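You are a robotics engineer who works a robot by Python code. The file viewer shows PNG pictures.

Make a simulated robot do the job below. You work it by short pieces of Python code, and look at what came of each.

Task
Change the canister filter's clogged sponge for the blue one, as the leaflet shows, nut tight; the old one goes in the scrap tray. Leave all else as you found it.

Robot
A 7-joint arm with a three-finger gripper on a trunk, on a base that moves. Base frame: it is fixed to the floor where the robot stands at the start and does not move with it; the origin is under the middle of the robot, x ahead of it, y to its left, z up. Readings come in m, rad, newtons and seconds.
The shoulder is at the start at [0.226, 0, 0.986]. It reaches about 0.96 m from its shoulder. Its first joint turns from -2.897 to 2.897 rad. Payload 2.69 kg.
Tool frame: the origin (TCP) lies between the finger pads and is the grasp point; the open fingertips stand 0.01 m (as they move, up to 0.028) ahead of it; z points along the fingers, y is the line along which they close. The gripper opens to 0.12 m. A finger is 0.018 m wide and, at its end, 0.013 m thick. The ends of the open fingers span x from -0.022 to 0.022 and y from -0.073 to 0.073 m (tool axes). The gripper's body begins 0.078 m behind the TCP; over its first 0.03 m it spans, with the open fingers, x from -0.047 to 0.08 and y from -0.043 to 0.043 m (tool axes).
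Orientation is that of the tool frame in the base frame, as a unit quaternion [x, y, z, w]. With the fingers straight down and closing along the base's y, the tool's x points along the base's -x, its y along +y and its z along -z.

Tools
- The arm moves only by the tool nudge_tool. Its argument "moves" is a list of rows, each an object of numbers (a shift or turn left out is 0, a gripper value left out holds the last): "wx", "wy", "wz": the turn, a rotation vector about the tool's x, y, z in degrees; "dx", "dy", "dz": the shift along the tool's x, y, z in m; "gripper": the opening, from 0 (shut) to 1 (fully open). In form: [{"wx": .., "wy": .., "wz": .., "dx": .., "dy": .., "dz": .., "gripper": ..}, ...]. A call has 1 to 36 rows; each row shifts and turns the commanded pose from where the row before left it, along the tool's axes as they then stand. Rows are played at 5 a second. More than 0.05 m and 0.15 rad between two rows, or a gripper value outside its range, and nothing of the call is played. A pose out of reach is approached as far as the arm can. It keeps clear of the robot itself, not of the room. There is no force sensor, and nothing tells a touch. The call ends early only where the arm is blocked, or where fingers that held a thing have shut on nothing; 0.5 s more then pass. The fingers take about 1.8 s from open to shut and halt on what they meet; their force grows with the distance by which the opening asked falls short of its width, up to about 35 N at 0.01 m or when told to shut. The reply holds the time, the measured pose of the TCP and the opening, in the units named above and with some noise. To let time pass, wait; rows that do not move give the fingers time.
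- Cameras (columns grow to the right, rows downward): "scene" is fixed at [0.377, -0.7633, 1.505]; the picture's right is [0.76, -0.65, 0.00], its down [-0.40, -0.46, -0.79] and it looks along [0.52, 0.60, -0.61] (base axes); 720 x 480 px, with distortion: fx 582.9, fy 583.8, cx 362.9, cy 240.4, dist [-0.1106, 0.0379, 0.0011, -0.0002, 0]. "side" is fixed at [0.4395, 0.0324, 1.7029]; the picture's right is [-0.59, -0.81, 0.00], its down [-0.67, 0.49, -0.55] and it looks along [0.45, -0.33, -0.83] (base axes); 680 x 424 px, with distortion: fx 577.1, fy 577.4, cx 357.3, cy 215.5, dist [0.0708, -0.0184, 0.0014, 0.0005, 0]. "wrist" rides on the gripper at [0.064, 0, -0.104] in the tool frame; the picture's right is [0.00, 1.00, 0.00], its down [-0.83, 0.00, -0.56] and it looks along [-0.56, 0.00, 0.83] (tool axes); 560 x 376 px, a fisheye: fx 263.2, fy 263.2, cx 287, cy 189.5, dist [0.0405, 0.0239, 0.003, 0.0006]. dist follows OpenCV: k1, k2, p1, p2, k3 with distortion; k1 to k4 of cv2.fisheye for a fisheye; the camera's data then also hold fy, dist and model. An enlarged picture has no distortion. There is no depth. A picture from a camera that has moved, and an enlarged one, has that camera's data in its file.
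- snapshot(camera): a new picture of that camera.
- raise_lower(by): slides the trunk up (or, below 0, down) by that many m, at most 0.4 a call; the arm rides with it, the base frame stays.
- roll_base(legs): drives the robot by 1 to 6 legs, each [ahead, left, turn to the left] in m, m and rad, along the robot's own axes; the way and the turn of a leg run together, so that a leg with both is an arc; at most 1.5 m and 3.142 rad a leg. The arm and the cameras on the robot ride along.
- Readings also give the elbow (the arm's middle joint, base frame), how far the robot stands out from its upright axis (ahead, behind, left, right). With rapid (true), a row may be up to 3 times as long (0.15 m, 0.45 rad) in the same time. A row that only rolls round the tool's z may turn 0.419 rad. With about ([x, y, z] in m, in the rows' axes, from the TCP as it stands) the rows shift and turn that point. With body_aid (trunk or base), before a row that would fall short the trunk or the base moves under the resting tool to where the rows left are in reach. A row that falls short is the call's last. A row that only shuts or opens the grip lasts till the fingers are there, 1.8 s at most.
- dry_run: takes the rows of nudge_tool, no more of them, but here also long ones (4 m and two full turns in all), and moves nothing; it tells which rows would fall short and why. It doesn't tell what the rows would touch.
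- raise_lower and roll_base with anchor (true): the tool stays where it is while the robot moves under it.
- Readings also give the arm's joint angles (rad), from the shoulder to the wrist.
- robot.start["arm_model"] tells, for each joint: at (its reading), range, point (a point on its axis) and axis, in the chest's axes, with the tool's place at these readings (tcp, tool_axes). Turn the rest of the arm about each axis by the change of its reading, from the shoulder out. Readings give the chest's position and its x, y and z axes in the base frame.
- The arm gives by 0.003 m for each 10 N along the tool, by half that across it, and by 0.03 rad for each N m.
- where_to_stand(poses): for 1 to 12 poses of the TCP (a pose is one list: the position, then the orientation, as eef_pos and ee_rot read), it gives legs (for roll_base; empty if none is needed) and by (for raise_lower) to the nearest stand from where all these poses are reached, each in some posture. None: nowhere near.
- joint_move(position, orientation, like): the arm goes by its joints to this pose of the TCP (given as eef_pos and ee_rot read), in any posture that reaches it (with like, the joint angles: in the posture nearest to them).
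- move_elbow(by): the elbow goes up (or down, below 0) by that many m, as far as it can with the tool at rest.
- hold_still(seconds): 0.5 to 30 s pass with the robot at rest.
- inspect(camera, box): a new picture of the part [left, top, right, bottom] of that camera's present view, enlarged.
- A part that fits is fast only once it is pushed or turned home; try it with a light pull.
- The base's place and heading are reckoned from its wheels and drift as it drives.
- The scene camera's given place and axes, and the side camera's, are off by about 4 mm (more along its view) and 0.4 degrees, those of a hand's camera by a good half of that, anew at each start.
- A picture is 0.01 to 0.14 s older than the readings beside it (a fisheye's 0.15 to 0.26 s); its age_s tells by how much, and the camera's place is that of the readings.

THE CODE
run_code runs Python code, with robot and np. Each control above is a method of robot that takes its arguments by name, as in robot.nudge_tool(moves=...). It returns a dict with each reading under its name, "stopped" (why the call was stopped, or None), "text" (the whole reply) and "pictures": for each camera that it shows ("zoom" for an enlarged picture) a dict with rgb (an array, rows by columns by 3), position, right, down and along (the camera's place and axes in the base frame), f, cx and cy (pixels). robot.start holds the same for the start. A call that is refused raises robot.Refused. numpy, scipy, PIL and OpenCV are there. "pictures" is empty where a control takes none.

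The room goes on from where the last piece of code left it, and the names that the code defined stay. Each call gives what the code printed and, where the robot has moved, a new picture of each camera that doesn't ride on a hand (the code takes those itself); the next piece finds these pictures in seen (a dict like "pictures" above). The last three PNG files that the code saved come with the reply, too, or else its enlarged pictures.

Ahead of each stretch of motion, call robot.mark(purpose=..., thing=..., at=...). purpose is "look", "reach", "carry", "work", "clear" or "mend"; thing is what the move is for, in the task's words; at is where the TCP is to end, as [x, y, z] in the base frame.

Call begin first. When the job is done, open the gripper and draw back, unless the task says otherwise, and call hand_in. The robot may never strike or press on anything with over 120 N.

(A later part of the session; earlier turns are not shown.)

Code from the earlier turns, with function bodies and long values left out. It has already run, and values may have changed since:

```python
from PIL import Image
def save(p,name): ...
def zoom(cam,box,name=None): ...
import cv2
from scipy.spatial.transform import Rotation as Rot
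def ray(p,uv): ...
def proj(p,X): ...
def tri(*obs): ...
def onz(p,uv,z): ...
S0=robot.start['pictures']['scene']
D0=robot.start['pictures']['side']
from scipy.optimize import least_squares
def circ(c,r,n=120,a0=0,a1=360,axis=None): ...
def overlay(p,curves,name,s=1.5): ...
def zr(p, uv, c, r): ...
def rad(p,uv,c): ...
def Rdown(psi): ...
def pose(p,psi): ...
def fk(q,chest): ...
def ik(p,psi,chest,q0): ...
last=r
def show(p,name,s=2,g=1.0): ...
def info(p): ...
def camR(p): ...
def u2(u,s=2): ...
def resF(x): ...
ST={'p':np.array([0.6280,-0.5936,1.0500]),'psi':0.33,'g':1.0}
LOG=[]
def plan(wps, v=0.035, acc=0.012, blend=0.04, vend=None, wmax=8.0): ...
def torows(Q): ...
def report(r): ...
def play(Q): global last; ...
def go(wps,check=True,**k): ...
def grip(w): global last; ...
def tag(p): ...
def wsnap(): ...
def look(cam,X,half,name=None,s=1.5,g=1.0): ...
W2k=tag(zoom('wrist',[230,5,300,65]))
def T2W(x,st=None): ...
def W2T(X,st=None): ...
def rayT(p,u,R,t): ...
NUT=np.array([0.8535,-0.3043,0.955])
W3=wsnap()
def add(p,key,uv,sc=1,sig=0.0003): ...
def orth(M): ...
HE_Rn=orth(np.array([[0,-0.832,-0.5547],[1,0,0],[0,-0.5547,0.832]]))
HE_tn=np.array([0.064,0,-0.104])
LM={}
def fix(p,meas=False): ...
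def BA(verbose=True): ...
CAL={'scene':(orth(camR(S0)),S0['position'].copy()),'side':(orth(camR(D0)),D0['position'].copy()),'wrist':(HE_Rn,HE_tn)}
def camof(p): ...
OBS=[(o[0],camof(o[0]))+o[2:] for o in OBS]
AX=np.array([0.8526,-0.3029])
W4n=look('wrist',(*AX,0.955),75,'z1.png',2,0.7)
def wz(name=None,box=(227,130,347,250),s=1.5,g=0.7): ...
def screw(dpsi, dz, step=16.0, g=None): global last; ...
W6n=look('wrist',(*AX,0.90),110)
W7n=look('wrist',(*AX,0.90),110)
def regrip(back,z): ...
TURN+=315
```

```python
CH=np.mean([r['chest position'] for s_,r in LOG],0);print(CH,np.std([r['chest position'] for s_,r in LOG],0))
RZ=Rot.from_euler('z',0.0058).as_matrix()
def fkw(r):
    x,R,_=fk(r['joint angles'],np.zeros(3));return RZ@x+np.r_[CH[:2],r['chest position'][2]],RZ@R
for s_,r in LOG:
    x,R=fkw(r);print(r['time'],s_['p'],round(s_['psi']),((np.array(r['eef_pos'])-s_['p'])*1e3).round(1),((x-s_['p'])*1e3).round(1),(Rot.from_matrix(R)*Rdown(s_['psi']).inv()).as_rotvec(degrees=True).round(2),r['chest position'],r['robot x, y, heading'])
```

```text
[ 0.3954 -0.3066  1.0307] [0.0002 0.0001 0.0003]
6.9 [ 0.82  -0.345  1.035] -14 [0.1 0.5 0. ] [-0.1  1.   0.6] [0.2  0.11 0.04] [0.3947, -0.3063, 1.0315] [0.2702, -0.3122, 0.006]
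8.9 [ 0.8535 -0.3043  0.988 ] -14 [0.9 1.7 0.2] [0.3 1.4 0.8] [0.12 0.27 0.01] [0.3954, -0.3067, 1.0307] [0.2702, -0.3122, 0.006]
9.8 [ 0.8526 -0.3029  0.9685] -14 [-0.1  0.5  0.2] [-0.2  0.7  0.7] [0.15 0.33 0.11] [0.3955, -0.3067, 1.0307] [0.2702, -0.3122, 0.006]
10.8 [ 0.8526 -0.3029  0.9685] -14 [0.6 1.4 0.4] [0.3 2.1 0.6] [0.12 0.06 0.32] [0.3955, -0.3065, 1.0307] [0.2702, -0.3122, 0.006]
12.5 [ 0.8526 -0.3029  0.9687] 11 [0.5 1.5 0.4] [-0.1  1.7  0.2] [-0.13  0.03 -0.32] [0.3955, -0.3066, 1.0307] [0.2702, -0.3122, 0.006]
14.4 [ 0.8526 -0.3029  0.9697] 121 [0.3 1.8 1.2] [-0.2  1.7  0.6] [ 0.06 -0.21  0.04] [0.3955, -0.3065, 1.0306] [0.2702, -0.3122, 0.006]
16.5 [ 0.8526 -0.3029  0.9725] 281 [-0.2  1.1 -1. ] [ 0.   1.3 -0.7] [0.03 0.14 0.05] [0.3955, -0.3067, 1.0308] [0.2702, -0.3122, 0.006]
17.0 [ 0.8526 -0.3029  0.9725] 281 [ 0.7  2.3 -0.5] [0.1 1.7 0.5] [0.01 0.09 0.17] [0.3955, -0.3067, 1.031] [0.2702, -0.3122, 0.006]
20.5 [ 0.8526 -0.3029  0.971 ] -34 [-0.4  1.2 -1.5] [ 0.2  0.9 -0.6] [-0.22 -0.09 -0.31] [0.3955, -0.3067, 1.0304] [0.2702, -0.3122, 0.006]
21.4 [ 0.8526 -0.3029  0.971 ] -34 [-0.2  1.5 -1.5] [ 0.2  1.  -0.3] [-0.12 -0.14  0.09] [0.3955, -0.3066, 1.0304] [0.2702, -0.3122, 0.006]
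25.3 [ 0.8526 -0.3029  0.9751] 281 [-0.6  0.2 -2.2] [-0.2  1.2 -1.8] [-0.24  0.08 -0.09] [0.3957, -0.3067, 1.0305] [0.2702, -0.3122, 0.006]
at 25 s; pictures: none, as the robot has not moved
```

```python
regrip(-315,0.9690+0.003*TURN/360)
robot.mark(purpose='work',thing='nut: unscrew',at=[*AX,0.978])
screw(315,0.003*315/360+0.0015,step=20);TURN+=315
print((fkw(last)[0]-ST['p'])*1e3)
We=wz('z2.png');A11=look('scene',NUT,55,'z3.png',g=0.7)
```

```text
t 26.0 stop None | cmd [ 0.8526 -0.3029  0.9751] 281.4 | err mm [-0.1  1.8 -0.6] deg [-0.25  0.06 -0.04] | w 0.0474 | q [-1.211, 1.963, 1.232, 2.164, 1.059, 1.609, -2.796] elbow [0.6418, -0.0079, 1.1805] chest z 1.0306
t 29.4 stop None | cmd [ 0.8526 -0.3029  0.9741] -33.6 | err mm [ 0.2  1.5 -0.2] deg [-0.14 -0.08 -0.23] | w 0.0474 | q [-1.147, 1.803, 1.164, 2.169, 1.143, 1.758, 2.625] elbow [0.6662, -0.0014, 1.1269] chest z 1.0311
t 30.4 stop None | cmd [ 0.8526 -0.3029  0.9741] -33.6 | err mm [-0.4  1.5 -1.2] deg [-0.07 -0.22 -0.23] | w 0.0335 | q [-1.147, 1.805, 1.164, 2.169, 1.145, 1.759, 2.625] elbow [0.6662, -0.0014, 1.1269] chest z 1.0311
t 34.2 stop None | cmd [ 0.8526 -0.3029  0.9782] 281.4 | err mm [ 0.2  2.2 -1.4] deg [-0.09  0.07 -0.12] | w 0.0333 | q [-1.213, 1.969, 1.23, 2.162, 1.052, 1.609, -2.791] elbow [0.6401, -0.0114, 1.1804] chest z 1.0306
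[-0.1567  1.4962 -0.8117]
at 34 s; pictures: scene, side, z2.png, z3.png
```

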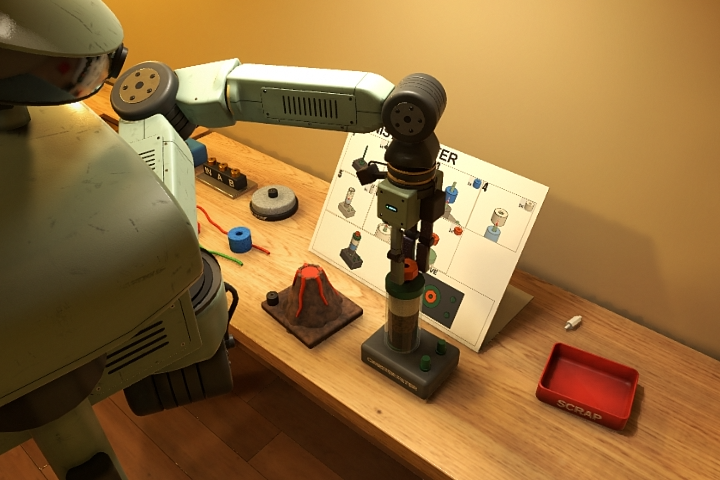

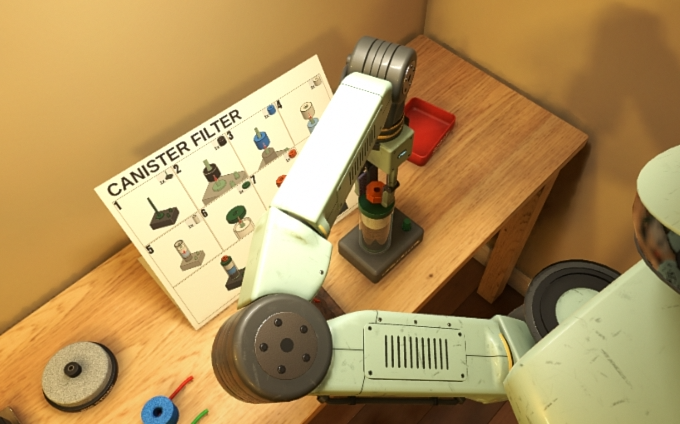

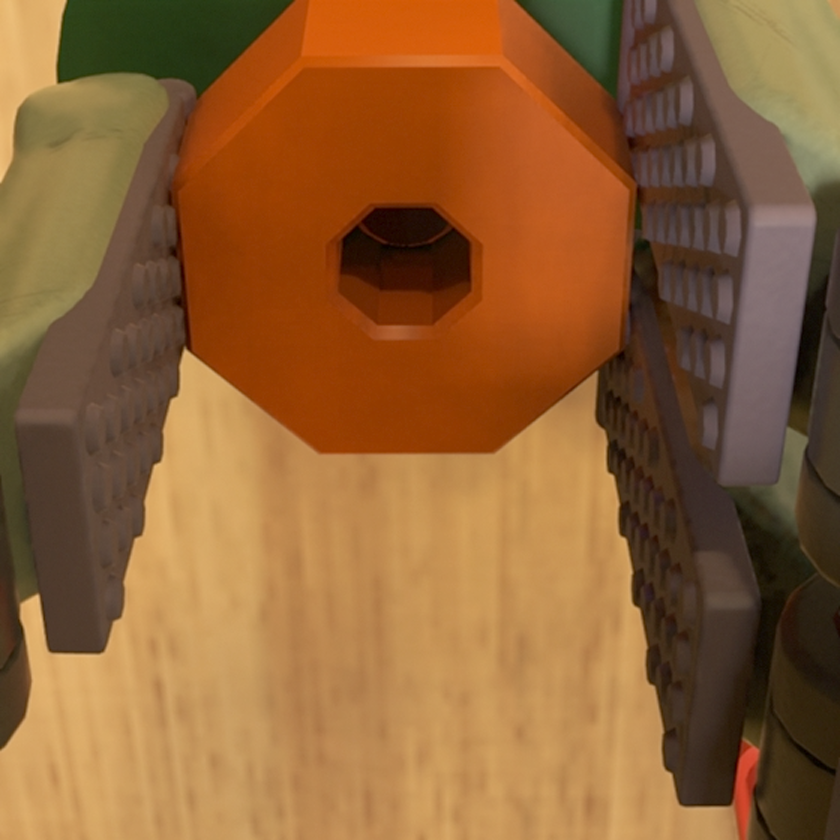

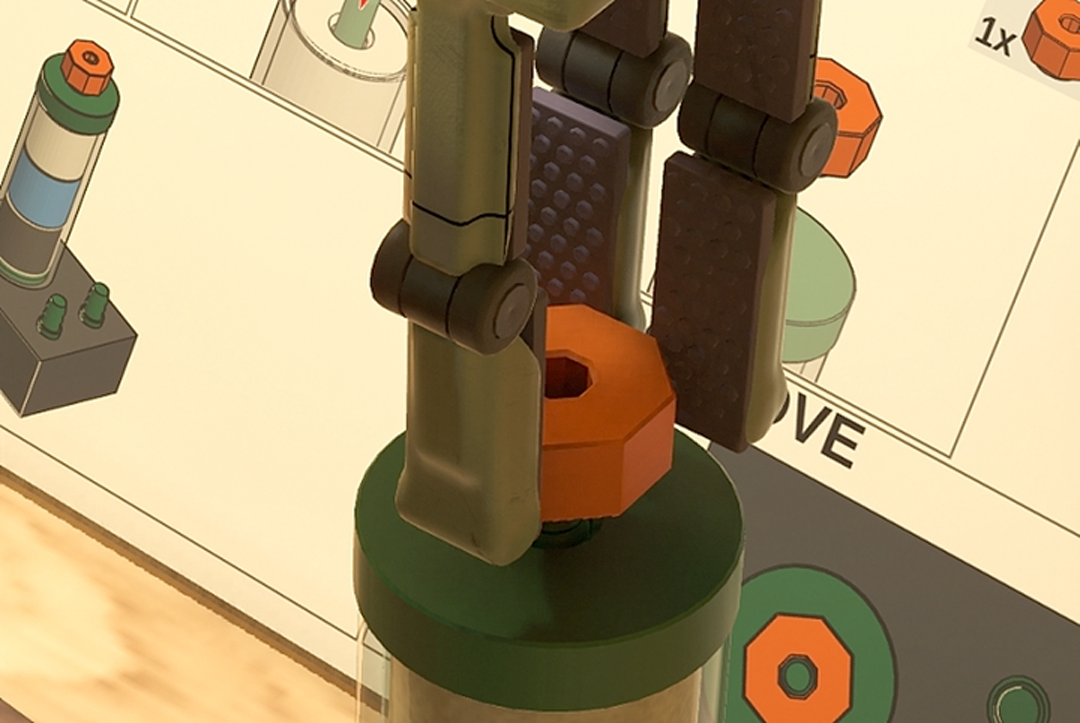

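```python
robot.mark(purpose='work',thing='nut: light pull to see if it is off the thread',at=[*AX,0.9805])
go([((*AX,0.9805),None,None)],v=0.003)
print((fkw(last)[0]-ST['p'])*1e3)
We=wz('z2.png');A12=look('scene',NUT,55,'z3.png',g=0.7)
```

```text
t 34.6 stop None | cmd [ 0.8526 -0.3029  0.9805] 281.4 | err mm [ 0.3  2.3 -3.6] deg [-0.09  0.07 -0.04] | w 0.0333 | q [-1.213, 1.97, 1.229, 2.162, 1.051, 1.609, -2.791] elbow [0.64, -0.0091, 1.1809] chest z 1.0297
[-0.2917  1.2681 -3.5683]
at 35 s; pictures: scene, side, z2.png, z3.png
```

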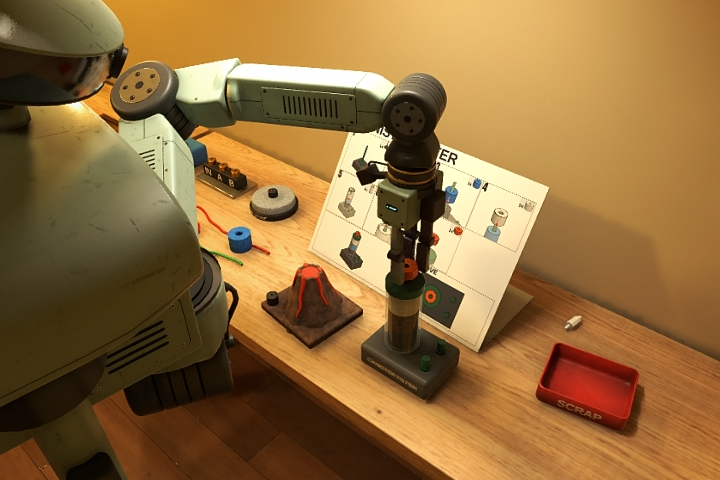

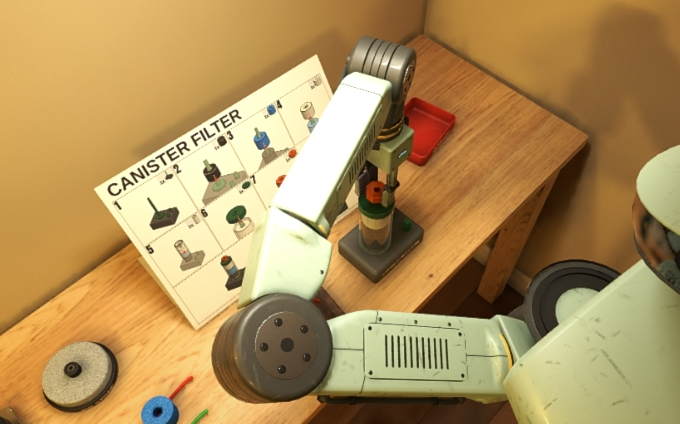

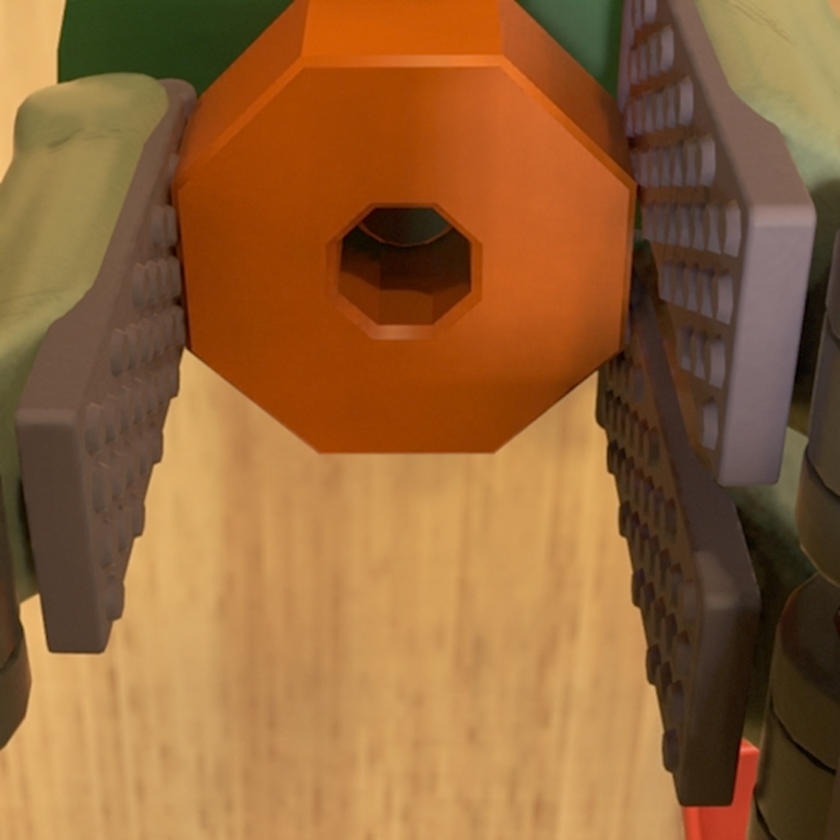

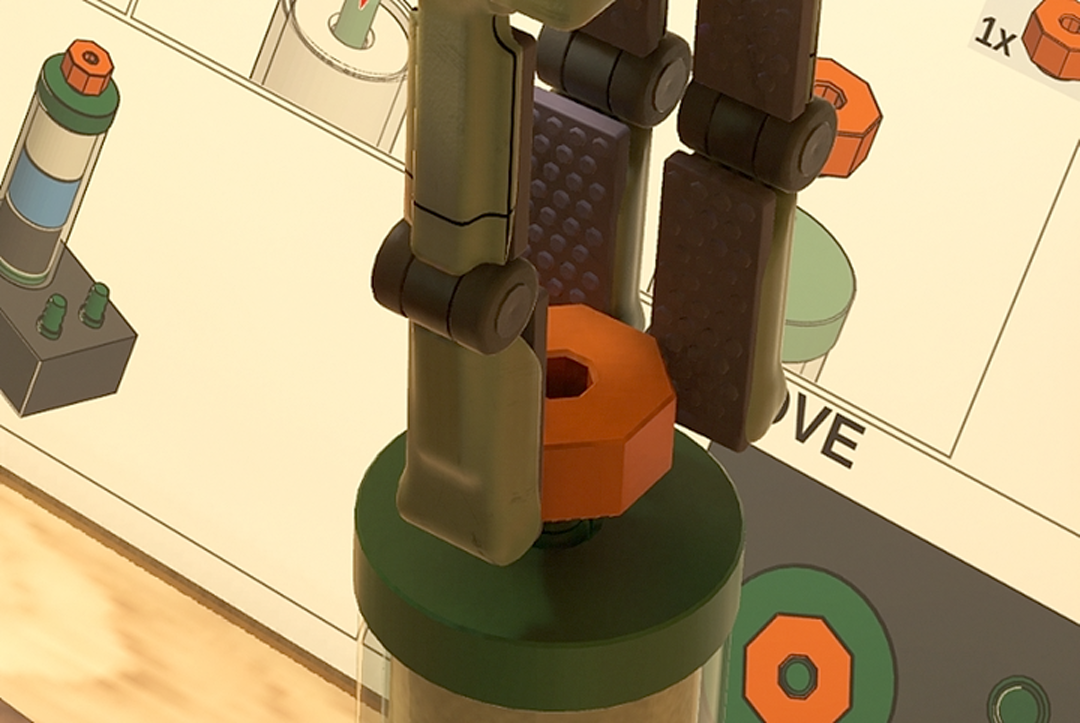

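```python
regrip(-315,0.9793)
Wf=wz('z1.png');A13=look('scene',NUT,55)
robot.mark(purpose='work',thing='nut: unscrew',at=[*AX,0.983])
screw(180,0.003*180/360+0.0025,step=20);TURN+=180
print((fkw(last)[0]-ST['p'])*1e3)
We=wz('z2.png');B11=look('side',NUT,55,'z3.png',g=0.7)
```

```text
t 35.4 stop None | cmd [ 0.8526 -0.3029  0.9805] 281.4 | err mm [-0.8  0.3  1.3] deg [-0.09  0.07 -0.04] | w 0.0464 | q [-1.213, 1.974, 1.223, 2.155, 1.044, 1.614, -2.789] elbow [0.6406, -0.0097, 1.1819] chest z 1.03
t 38.9 stop None | cmd [ 0.8526 -0.3029  0.9793] -33.6 | err mm [0.4 0.8 1.2] deg [ 0.    0.   -0.01] | w 0.0464 | q [-1.131, 1.782, 1.14, 2.159, 1.145, 1.792, 2.611] elbow [0.6715, -0.0036, 1.1212] chest z 1.0311
t 39.8 stop None | cmd [ 0.8526 -0.3029  0.9793] -33.6 | err mm [-0.3  1.3  0.5] deg [ 0.    0.   -0.01] | w 0.0332 | q [-1.133, 1.782, 1.14, 2.159, 1.147, 1.794, 2.611] elbow [0.6715, -0.0036, 1.1212] chest z 1.031
t 42.2 stop None | cmd [ 0.8526 -0.3029  0.9833] 146.4 | err mm [-0.8 -0.2  0.9] deg [0.36 0.01 0.25] | w 0.0332 | q [-1.199, 1.953, 1.211, 2.154, 1.058, 1.644, -0.454] elbow [0.6441, -0.0114, 1.1759] chest z 1.0315
[-0.1962  1.4166  0.1852]
at 42 s; pictures: scene, side, z1.png, z2.png, z3.png
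```

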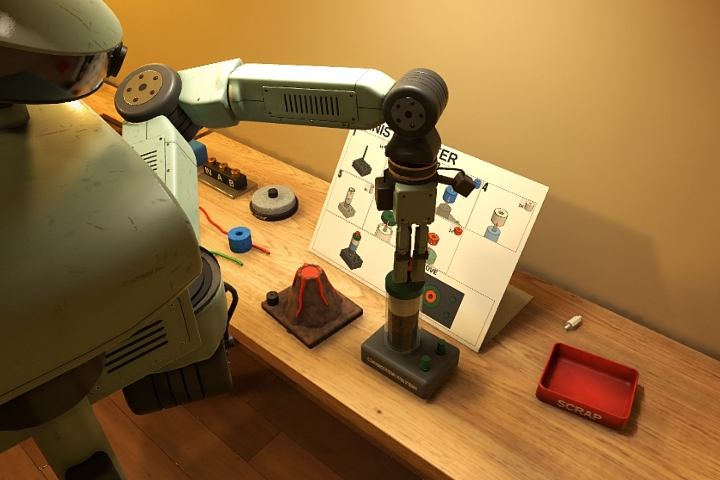

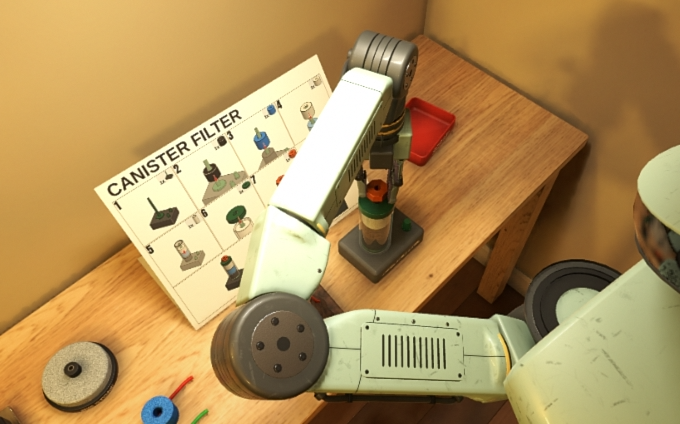

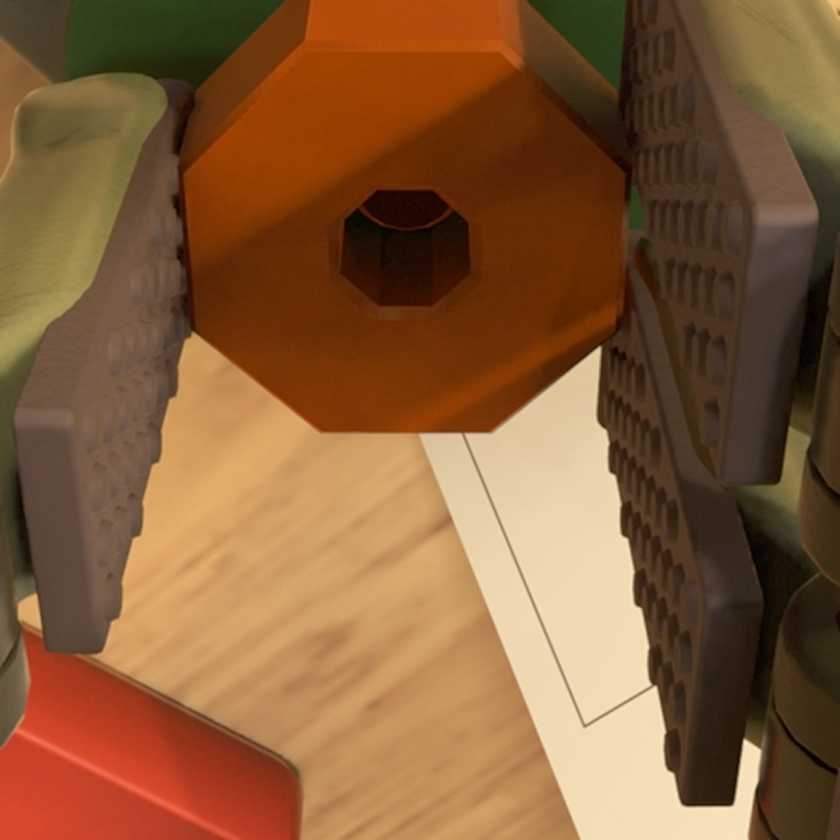

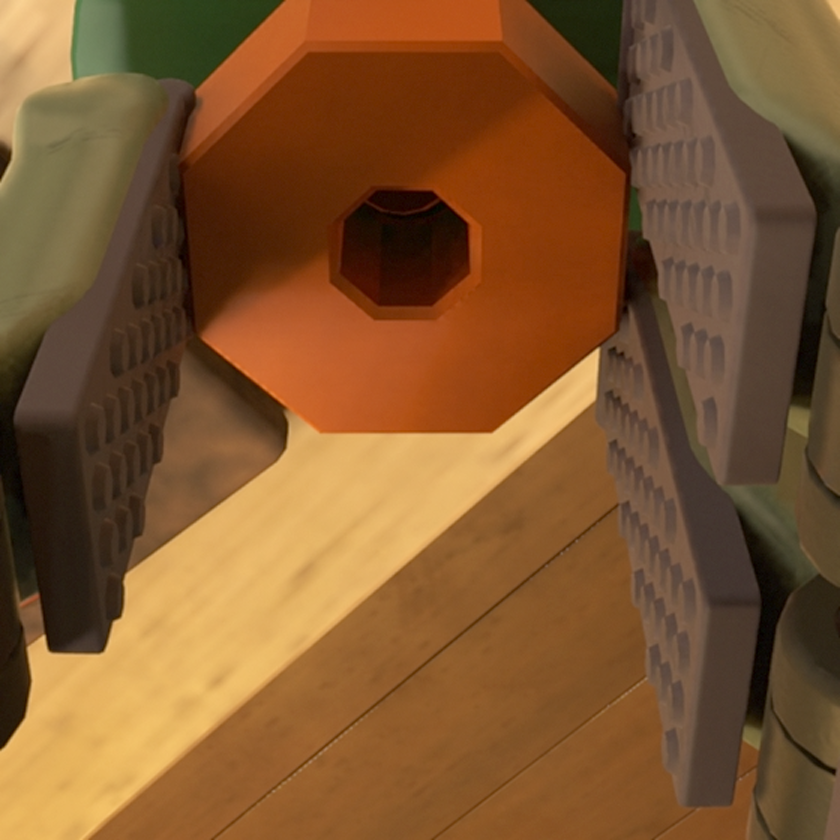

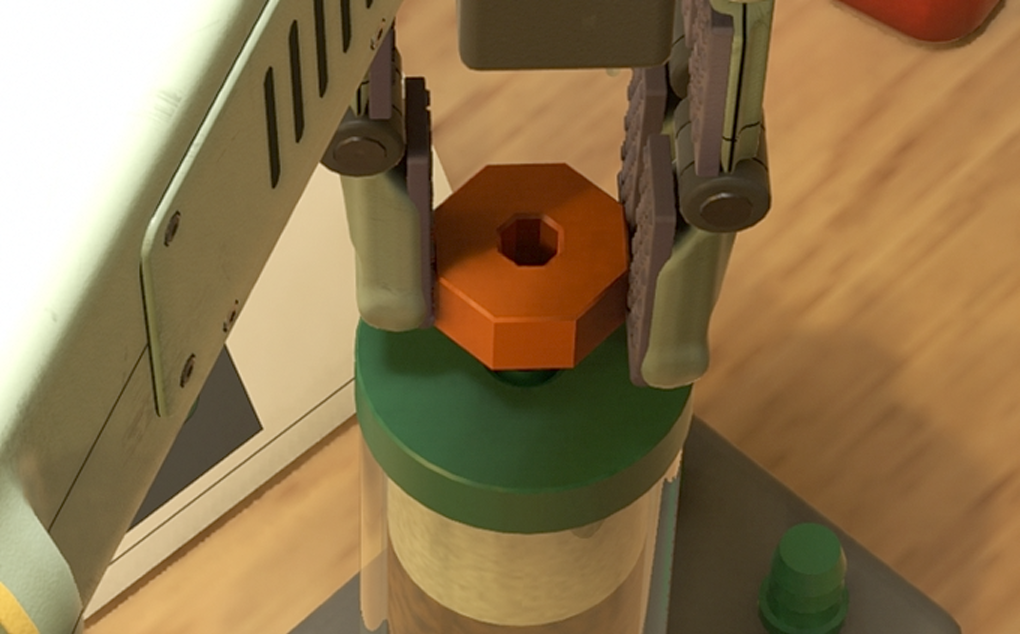

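```python
W8f=wsnap();W8k=look('wrist',(0.765,-0.355,0.76),45)
P_NUT=np.array([0.815,-0.475])
robot.mark(purpose='carry',thing='nut',at=[*P_NUT,0.79])
go([((*AX,1.005),None,None)],v=0.006,acc=0.002)
W9f=wsnap();W9k=look('wrist',(0.765,-0.355,0.76),45)
A14=look('scene',NUT+[0,0,0.005],55,'z1.png',g=0.7);B14=look('side',NUT+[0,0,0.005],55,'z2.png',g=0.7)
Ak=look('scene',(0.765,-0.355,0.76),55);Bk=look('side',(0.765,-0.355,0.76),55)
def ortho(p,c,half,z,n=300):
    a=np.linspace(-half,half,n);X,Y=np.meshgrid(c[0]-a,c[1]-a,indexing='ij')
    u=proj(p,np.c_[X.ravel(),Y.ravel(),np.full(n*n,z)]).astype(np.float32).reshape(n,n,2)
    return cv2.remap(np.ascontiguousarray(p['rgb']),u[...,0],u[...,1],cv2.INTER_CUBIC)
ims=[ortho(fix(p),(0.765,-0.355),0.04,0.76) for p in (W2k,W8k,W9k,Ak,Bk,W6n,W7n,W3)]
Image.fromarray(np.vstack([np.hstack(ims[:4]),np.hstack(ims[4:])])).save('z3.png')
```

```text
t 43.4 stop None | cmd [ 0.8526 -0.3029  1.005 ] 146.4 | err mm [0.3 1.9 0.4] deg [ 0.19 -0.18 -0.12] | w 0.0332 | q [-1.201, 1.974, 1.168, 2.121, 1.021, 1.676, -0.438] elbow [0.6427, -0.0121, 1.1863] chest z 1.0314
at 43 s; pictures: scene, side, z1.png, z2.png, z3.png
```

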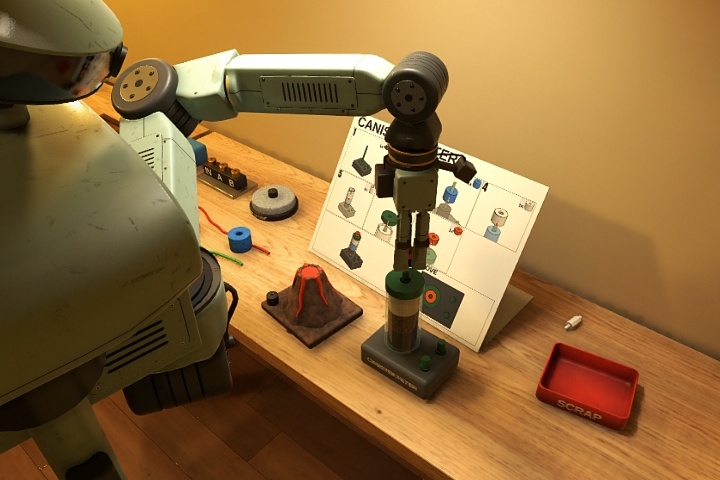

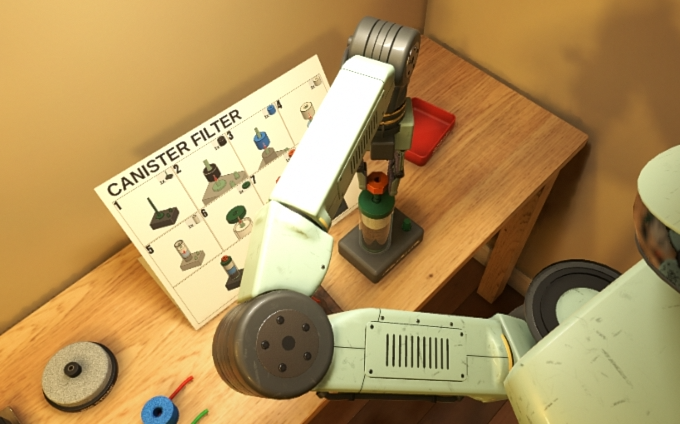

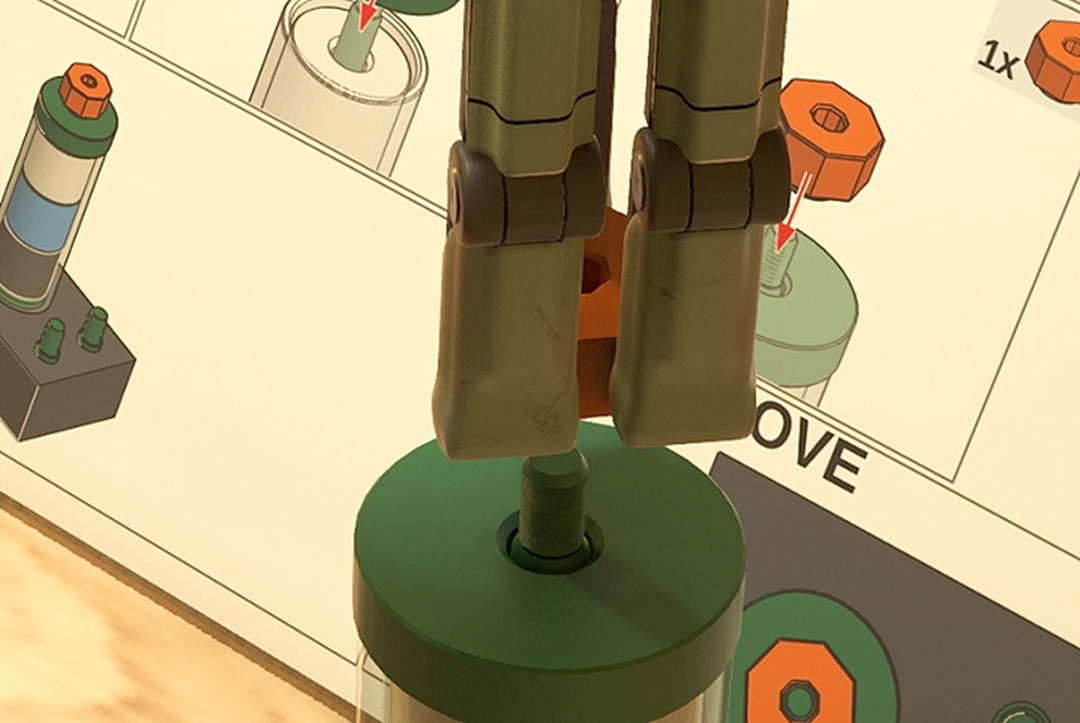

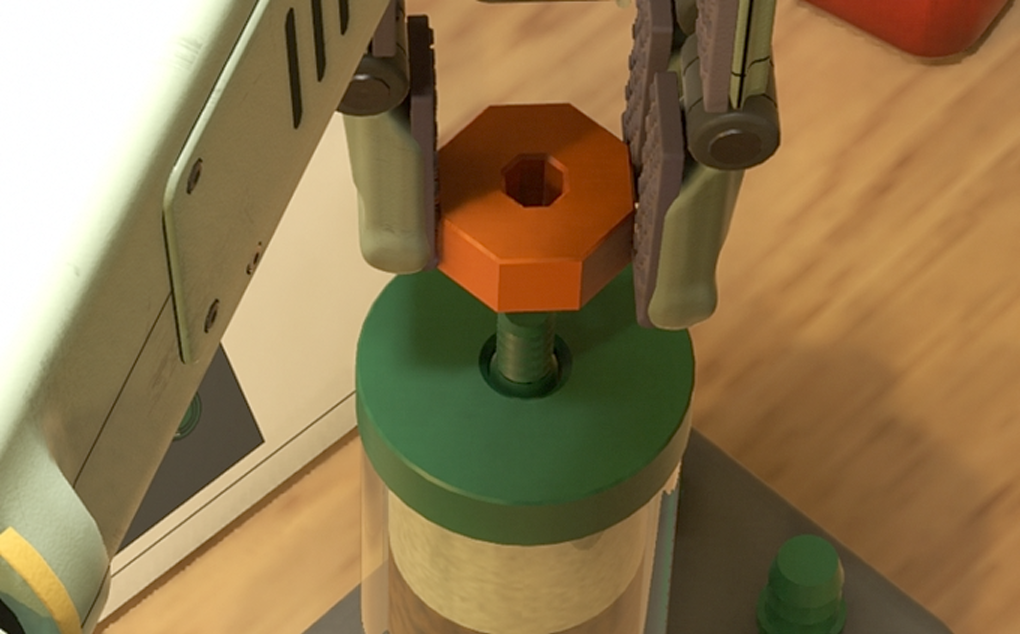

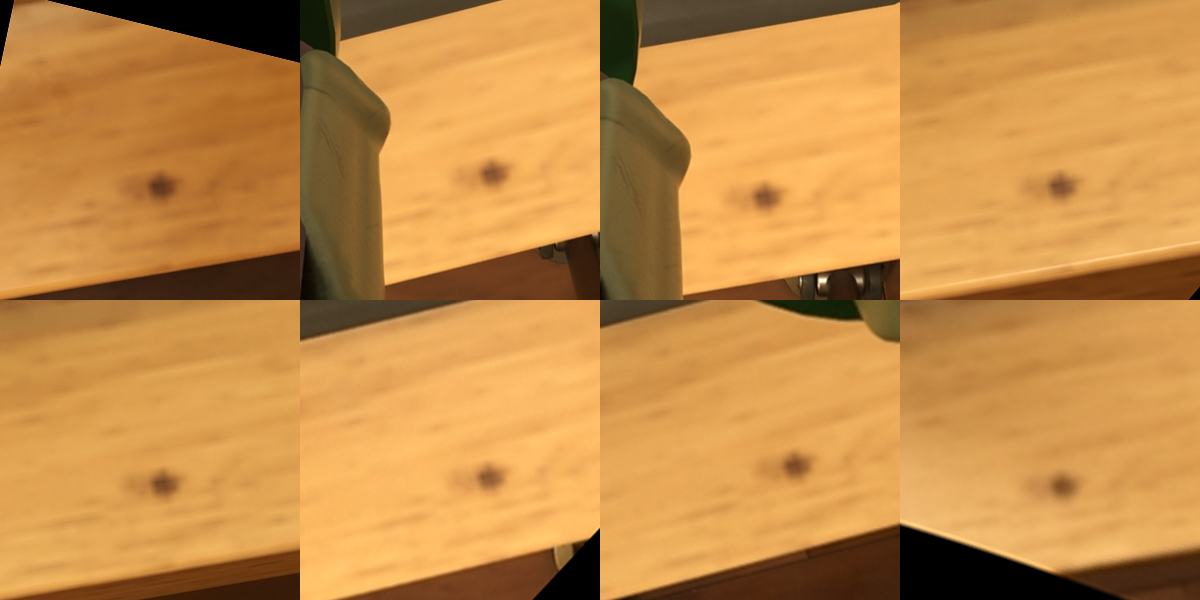

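```python
def go(wps,check=True,settle=0,**k):
    Q=plan(wps,**k)
    if check:
        d=robot.dry_run(moves=torows(Q[np.unique(np.linspace(0,len(Q)-1,min(len(Q),37)).round().astype(int))]))
        if 'every row is in reach' not in d['text']: print(d['text']);raise RuntimeError('dry run')
    return play(np.vstack([Q]+[Q[-1:]]*settle))
def ortho_uv(p,c,half,z,ij,n=300):
    a=lambda k:-half+2*half*k/(n-1);return proj(fix(p),[c[0]-a(ij[1]),c[1]-a(ij[0]),z])[0]
for p,ij in((W2k,(161,186)),(W9k,(165,197)),(Ak,(161,185)),(Bk,(163,183))):add(p,'knot',ortho_uv(p,(0.765,-0.355),0.04,0.76,ij),1,0.0004)
P_NUT=np.array([0.81,-0.48])
robot.mark(purpose='carry',thing='nut',at=[*P_NUT,0.792])
go([((0.822,-0.44,1.0),None,None),((*P_NUT,0.88),None,None),((*P_NUT,0.818),None,None)],blend=0.07,settle=1)
W10f=wsnap();show(W10f,'z1.png');W10k=look('wrist',(0.755,-0.358,0.76),45)
A15=look('scene',(*P_NUT,0.79),55,'z2.png',g=0.7);B15=look('side',(*P_NUT,0.79),55,'z3.png',g=0.7)
```

```text
t 46.3 stop None | cmd [ 0.81  -0.48   0.818] 146.4 | err mm [-0.4  0.8 -0.5] deg [ 0.19 -0.18 -0.12] | w 0.0332 | q [-0.642, 1.785, 1.597, 2.297, 1.428, 1.412, -1.047] elbow [0.7964, -0.1246, 1.1069] chest z 1.0307
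at 46 s; pictures: scene, side, z1.png, z2.png, z3.png
```

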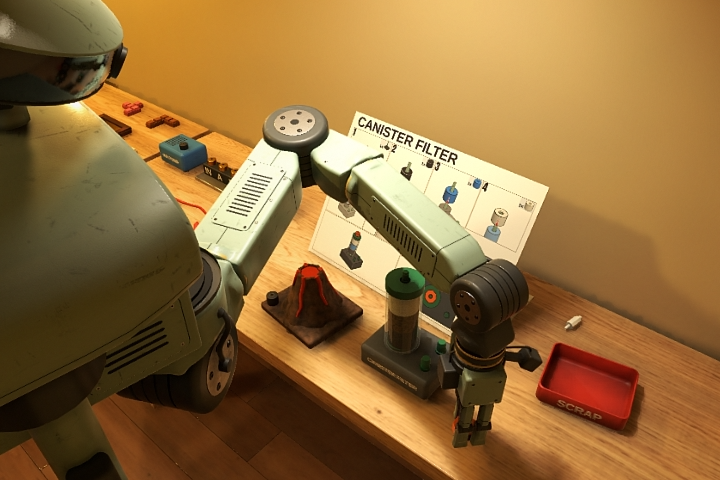

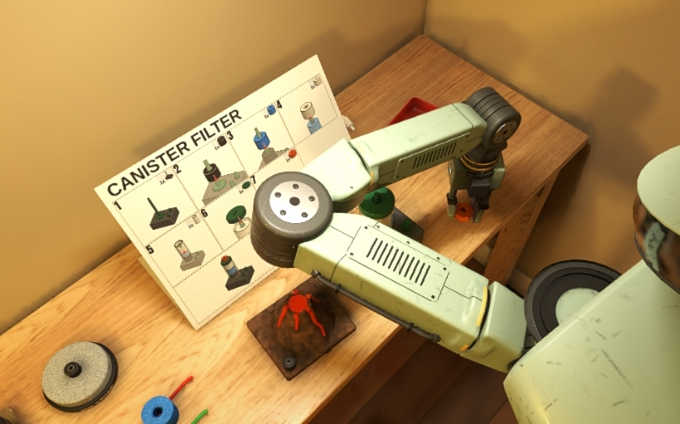

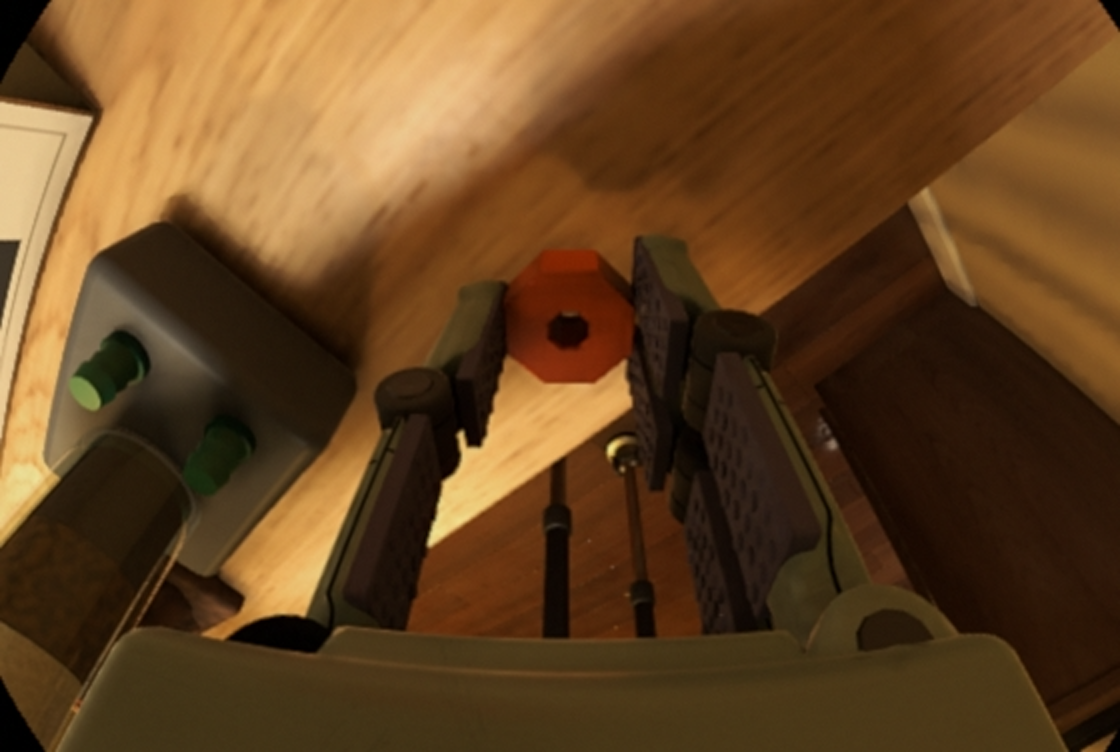

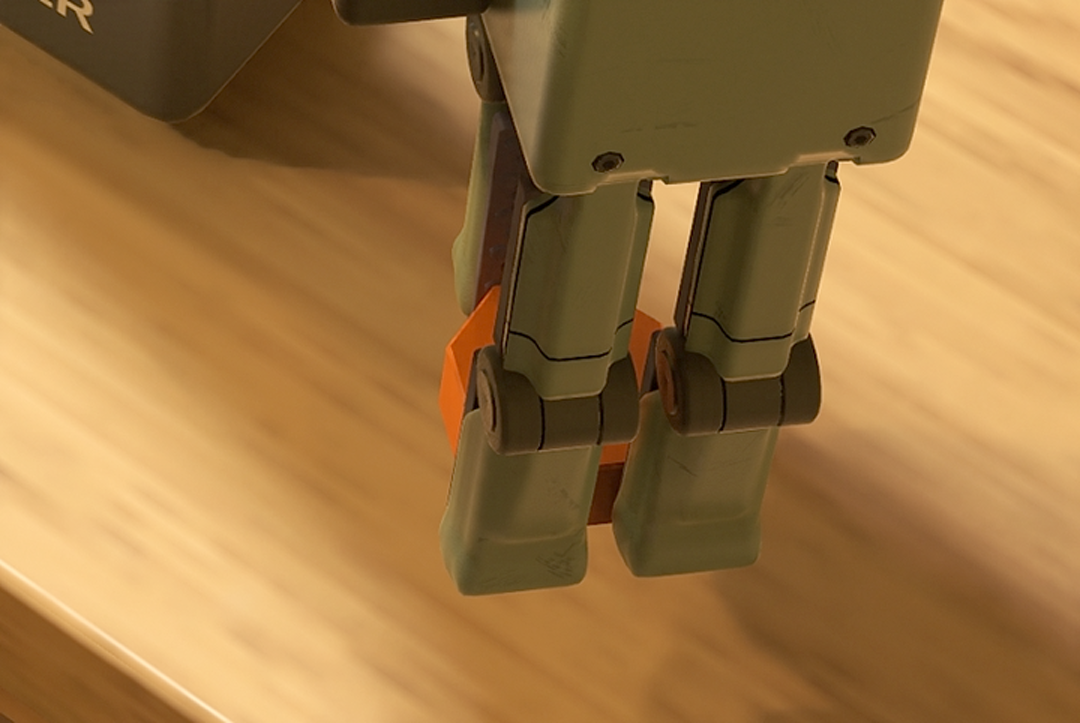

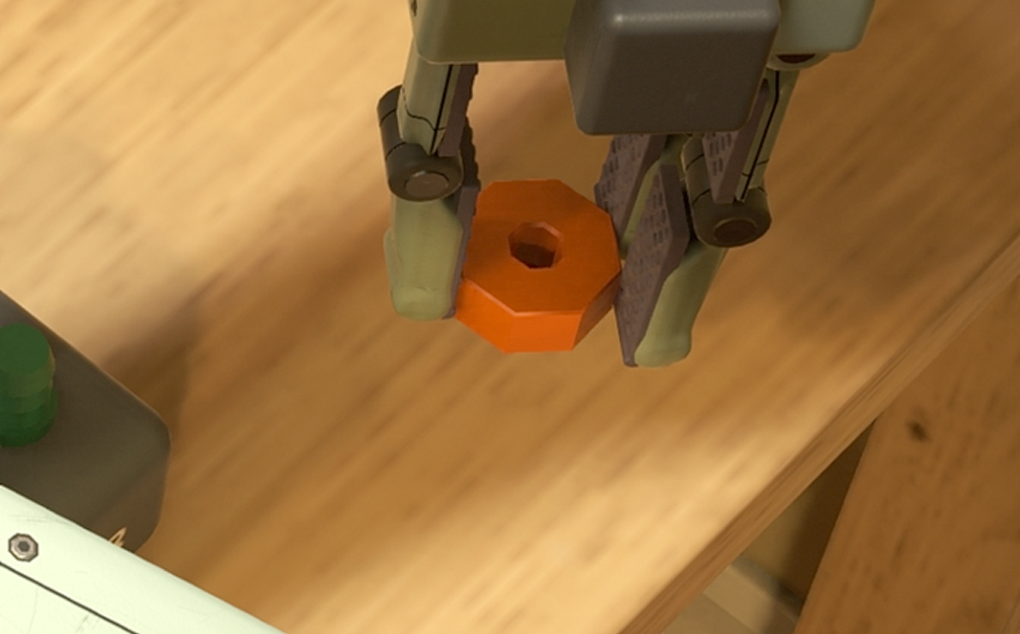

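```python
W10b=tag(zoom('wrist',[25,150,135,260]));show(W10b,'z1.png',1.5,0.7)
W10l=tag(zoom('wrist',[0,30,80,130]));show(W10l,'z2.png',1.5)
W10n=wz('z3.png',box=(232,112,342,222))
W10t=tag(zoom('wrist',[100,0,380,130]))
```

```text
at 46 s; pictures: z1.png, z2.png, z3.png
```

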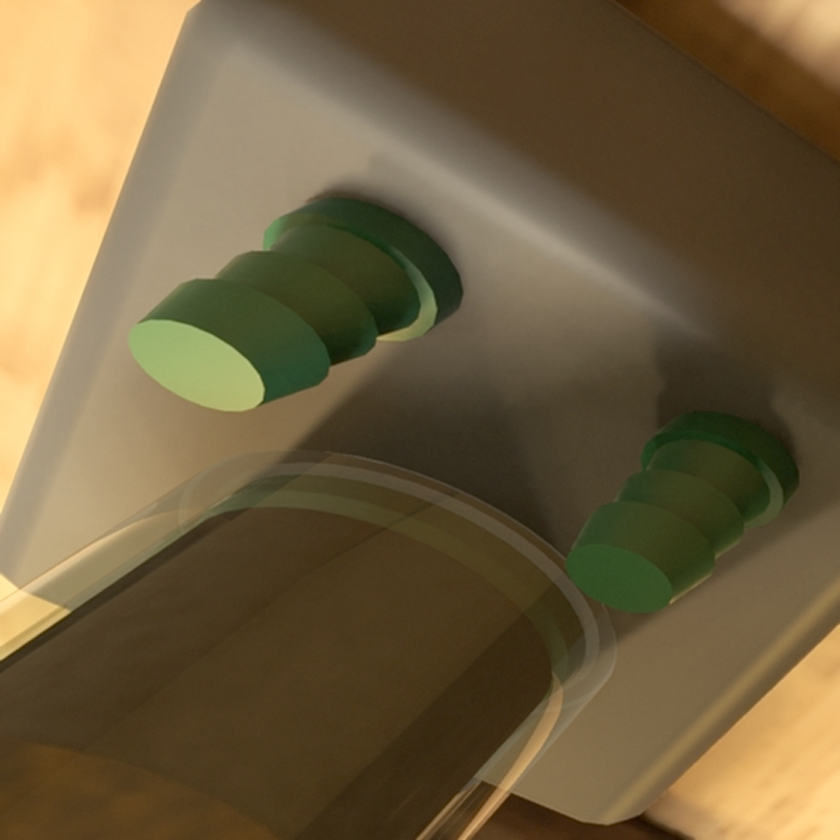

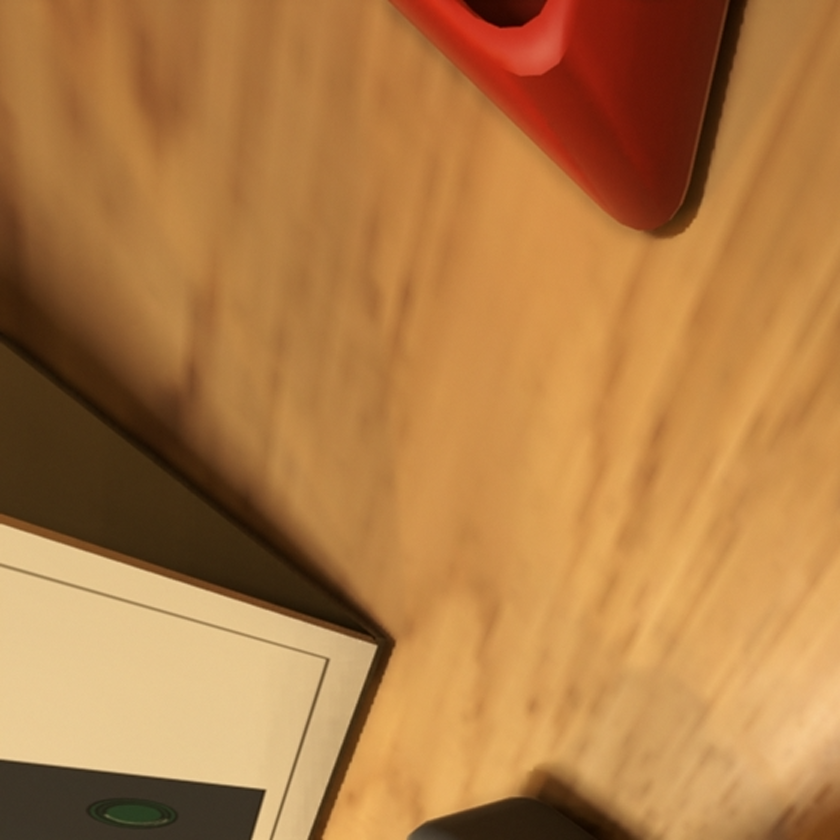

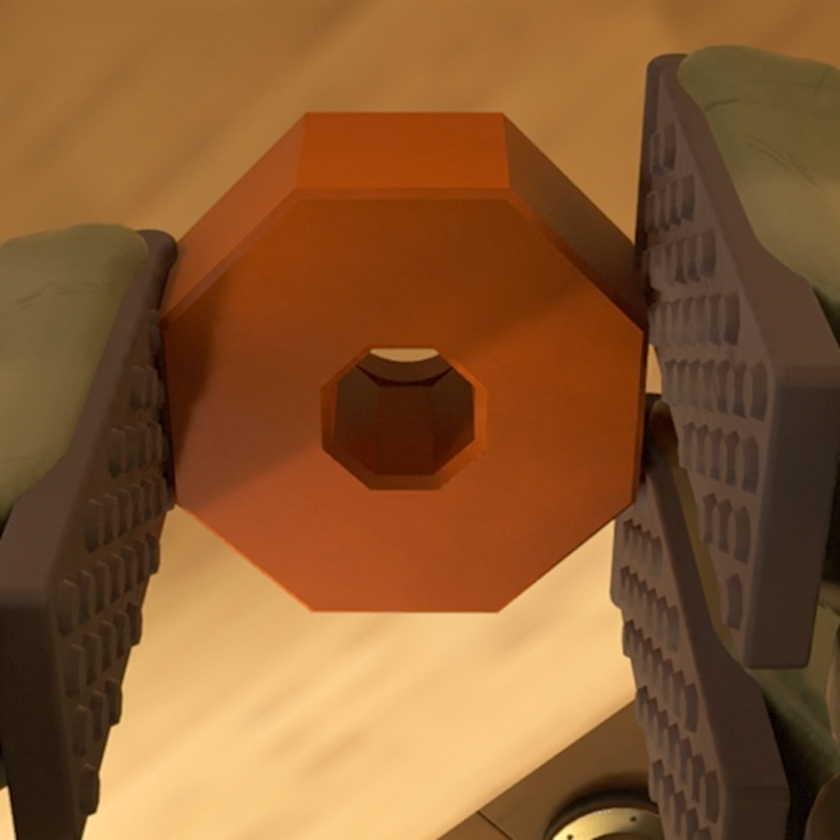

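```python
add(W10b,'barb2',(196,365),1.5);add(W10b,'barb1',(619,579),1.5)
add(W10l,'Lin',(329,659),1.5);add(W10l,'Lout',(378,645),1.5);add(W10l,'sqBR',(265,790),1.5)
for k,u in zip((4,3,2,1,0,7,6,5),[(455,383),(661,382),(796,513),(789,683),(655,786),(471,786),(335,682),(323,513)]):add(W4n,'n%d'%k,u,2)
add(W4n,'barb1',(67,140),2);add(W4n,'sqTR',(697,953),2)
add(W10n,'@hole',(404,418),1.5);add(B15,'@hole',(536,245),1.5);add(B14,'@hole',(535,180),1.5)
for k,a,b,c in[('@v1',(311,611),(513,314),(499,261)),('@v2',(499,611),(582,312),(581,259)),('@v3',(301,193),(491,182),(490,105)),('@v4',(510,193),(558,180),(569,103))]:
    add(W10n,k,a,1.5);add(B15,k,b,1.5);add(B14,k,c,1.5)
add(A15,'@v1',(498,285),1.5);add(A15,'@v2',(448,347),1.5)
STALE={6.9,8.9,43.4}
def BA(verbose=True):
    keys=sorted({o[3] for o in OBS if isinstance(o[3],str)});keys=[k for k in keys if sum(o[3]==k for o in OBS)>1]
    obs=[o for o in OBS if not isinstance(o[3],str) or o[3] in keys]
    X0=np.array([tri(*[(fix(o[0]),o[2]) for o in obs if o[3]==k])[0] if k[0]!='@' else [0,0,0.016] for k in keys])
    intool=lambda k:(not isinstance(k,str)) or k[0]=='@'
    PS={}
    for o in obs:
        if o[1]=='wrist' or intool(o[3]):
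            rd=o[0]['rd'];st=o[0]['st'];xf,Rf=fkw(rd)
            pm=(0.35*np.array(rd['eef_pos'])+0.35*xf+0.3*(st['p']+[0,0.0012,0]))-[0,0.0012,0]
            Rm=Rot.concatenate([Rot.from_quat(rd['ee_rot']),Rot.from_matrix(Rf)]).mean();PS[rd['time']]=(Rm,pm)
    ts=sorted(PS)
    base={'scene':(orth(camR(S0)),S0['position']),'side':(orth(camR(D0)),D0['position']),'wrist':(HE_Rn,HE_tn)}
    def unpack(x):
        C={}
        G=Rot.from_rotvec([0,0,x[20]]).as_matrix();g0=np.array([0.27,-0.31,0])
        for i,c in enumerate(('scene','side','wrist')):
            R=base[c][0]@Rot.from_rotvec(x[6*i:6*i+3]).as_matrix();t=base[c][1]+x[6*i+3:6*i+6]
            if c!='wrist':R=G@R;t=G@(t-g0)+g0+np.r_[x[18:20],0]
            C[c]=(R,t)
        return C,x[21:25],x[25:25+6*len(ts)].reshape(-1,6),X0+x[25+6*len(ts):].reshape(-1,3)
    SG=np.array([np.r_[[.001]*3,.0003,.0003,.0015 if t in STALE else .0003] for t in ts])
    def f(x):
        C,F,D,X=unpack(x);out=[];cache={}
        for p,c,uv,k,sg in obs:
            R,t=C[c]
            if c=='wrist' or intool(k):
                tm=p['rd']['time']
                if tm not in cache:
                    d=D[ts.index(tm)];cache[tm]=((Rot.from_rotvec(d[:3])*PS[tm][0]).as_matrix(),PS[tm][1]+d[3:])
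                Rw,tw=cache[tm]
            if c=='wrist':t=tw+Rw@t;R=Rw@R
            P=X[keys.index(k)] if isinstance(k,str) else np.array([k[1],k[2]*((0.030,0.0275)[k[3]]+F[k[3]]),0.0265+F[2+k[3]]])
            if intool(k):P=tw+Rw@P
            v=R.T@(P-t);out+=[(v[0]-v[2]*(uv[0]-p['cx'])/p['f'])/sg,(v[1]-v[2]*(uv[1]-p['cy'])/p['f'])/sg]
        pr=np.r_[[.007]*3,[.005]*3,[.007]*3,[.005]*3,[.005]*3,[.003]*3,.01,.01,.01,.001,.001,.002,.002]
        return np.r_[out,x[:25]/pr,(D/SG).ravel()]
    s=least_squares(f,np.zeros(25+6*len(ts)+X0.size),x_scale=1e-3,loss='soft_l1',f_scale=2.0)
    C,F,D,X=unpack(s.x);CAL.update(C);LM.update(dict(zip(keys,X)))
    if verbose:
        e=np.linalg.norm(s.fun[:2*len(obs)].reshape(-1,2),axis=1)
        print('rms',np.sqrt((e**2).mean()),'worst',[(obs[i][1],obs[i][3],round(float(e[i]),1)) for i in np.argsort(-e)[:6]])
        print('cams',s.x[:18].reshape(3,6),'odo',s.x[18:21],'F',F);print('pose dev',np.c_[ts,D*1e3].round(1))
BA()
N=np.array([LM['n%d'%k] for k in range(8)]);print(N.mean(0),np.linalg.norm(N-N.mean(0),axis=1))
print({k:v for k,v in LM.items() if k[0]!='n'})
```

```text
rms 3.5618255678865713 worst [('scene', '@v1', 28.4), ('scene', '@v2', 17.0), ('wrist', '@v2', 14.5), ('side', 'knot', 4.0), ('scene', 'barb1', 3.8), ('scene', 'knot', 2.9)]
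cams [[ 0.0139 -0.0077  0.0059 -0.0022 -0.0083  0.0057]
 [-0.0077 -0.0017 -0.002   0.0013  0.0058  0.0028]
 [ 0.0038  0.0024 -0.0014 -0.0007  0.0005  0.0033]] odo [-0.0034 -0.0055  0.0045] F [ 0.0004  0.0007 -0.0005  0.0003]
pose dev [[ 4.1  0.6 -0.7  0.2  0.1  0.1  0.1]
 [ 6.9 -1.  -0.2  0.4  0.1 -0.1  1.1]
 [ 8.9  0.2  0.8  0.   0.2 -0.1 -0.2]
 [10.8 -0.4 -0.3 -0.2 -0.2 -0.1  0.1]
 [43.4 -0.2 -0.3  0.2 -0.3 -0.5 -2.1]
 [46.3 -0.5  0.2 -0.6  0.1  1.  -0.2]]
[ 0.8531 -0.3028  0.9549] [0.0179 0.0181 0.0178 0.0181 0.0181 0.0178 0.018  0.0179]
{'Lin': array([ 0.9607, -0.3706,  0.7693]), 'Lout': array([ 0.9584, -0.3799,  0.7628]), 'barb1': array([ 0.8415, -0.3673,  0.8247]), 'barb2': array([ 0.8848, -0.3599,  0.8246]), 'blue': array([0.8051, 0.142 , 0.8018]), 'dotT': array([ 0.979 , -0.2982,  0.8151]), 'greenend': array([0.7719, 0.0814, 0.7725]), 'redend': array([0.8338, 0.0771, 0.7721]), 'sqBR': array([ 0.9561, -0.3167,  0.7725]), 'sqTR': array([ 0.9906, -0.3128,  0.8314]), '@hole': array([ 0.001 , -0.0002,  0.0152]), '@v1': array([-0.0149, -0.0071,  0.0153]), '@v2': array([-0.0178,  0.0061,  0.0119]), '@v3': array([ 0.017 , -0.007 ,  0.0154]), '@v4': array([0.017 , 0.0065, 0.0152]), 'knot': array([ 0.7536, -0.3587,  0.7574])}
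at 46 s; pictures: none, as the robot has not moved
```

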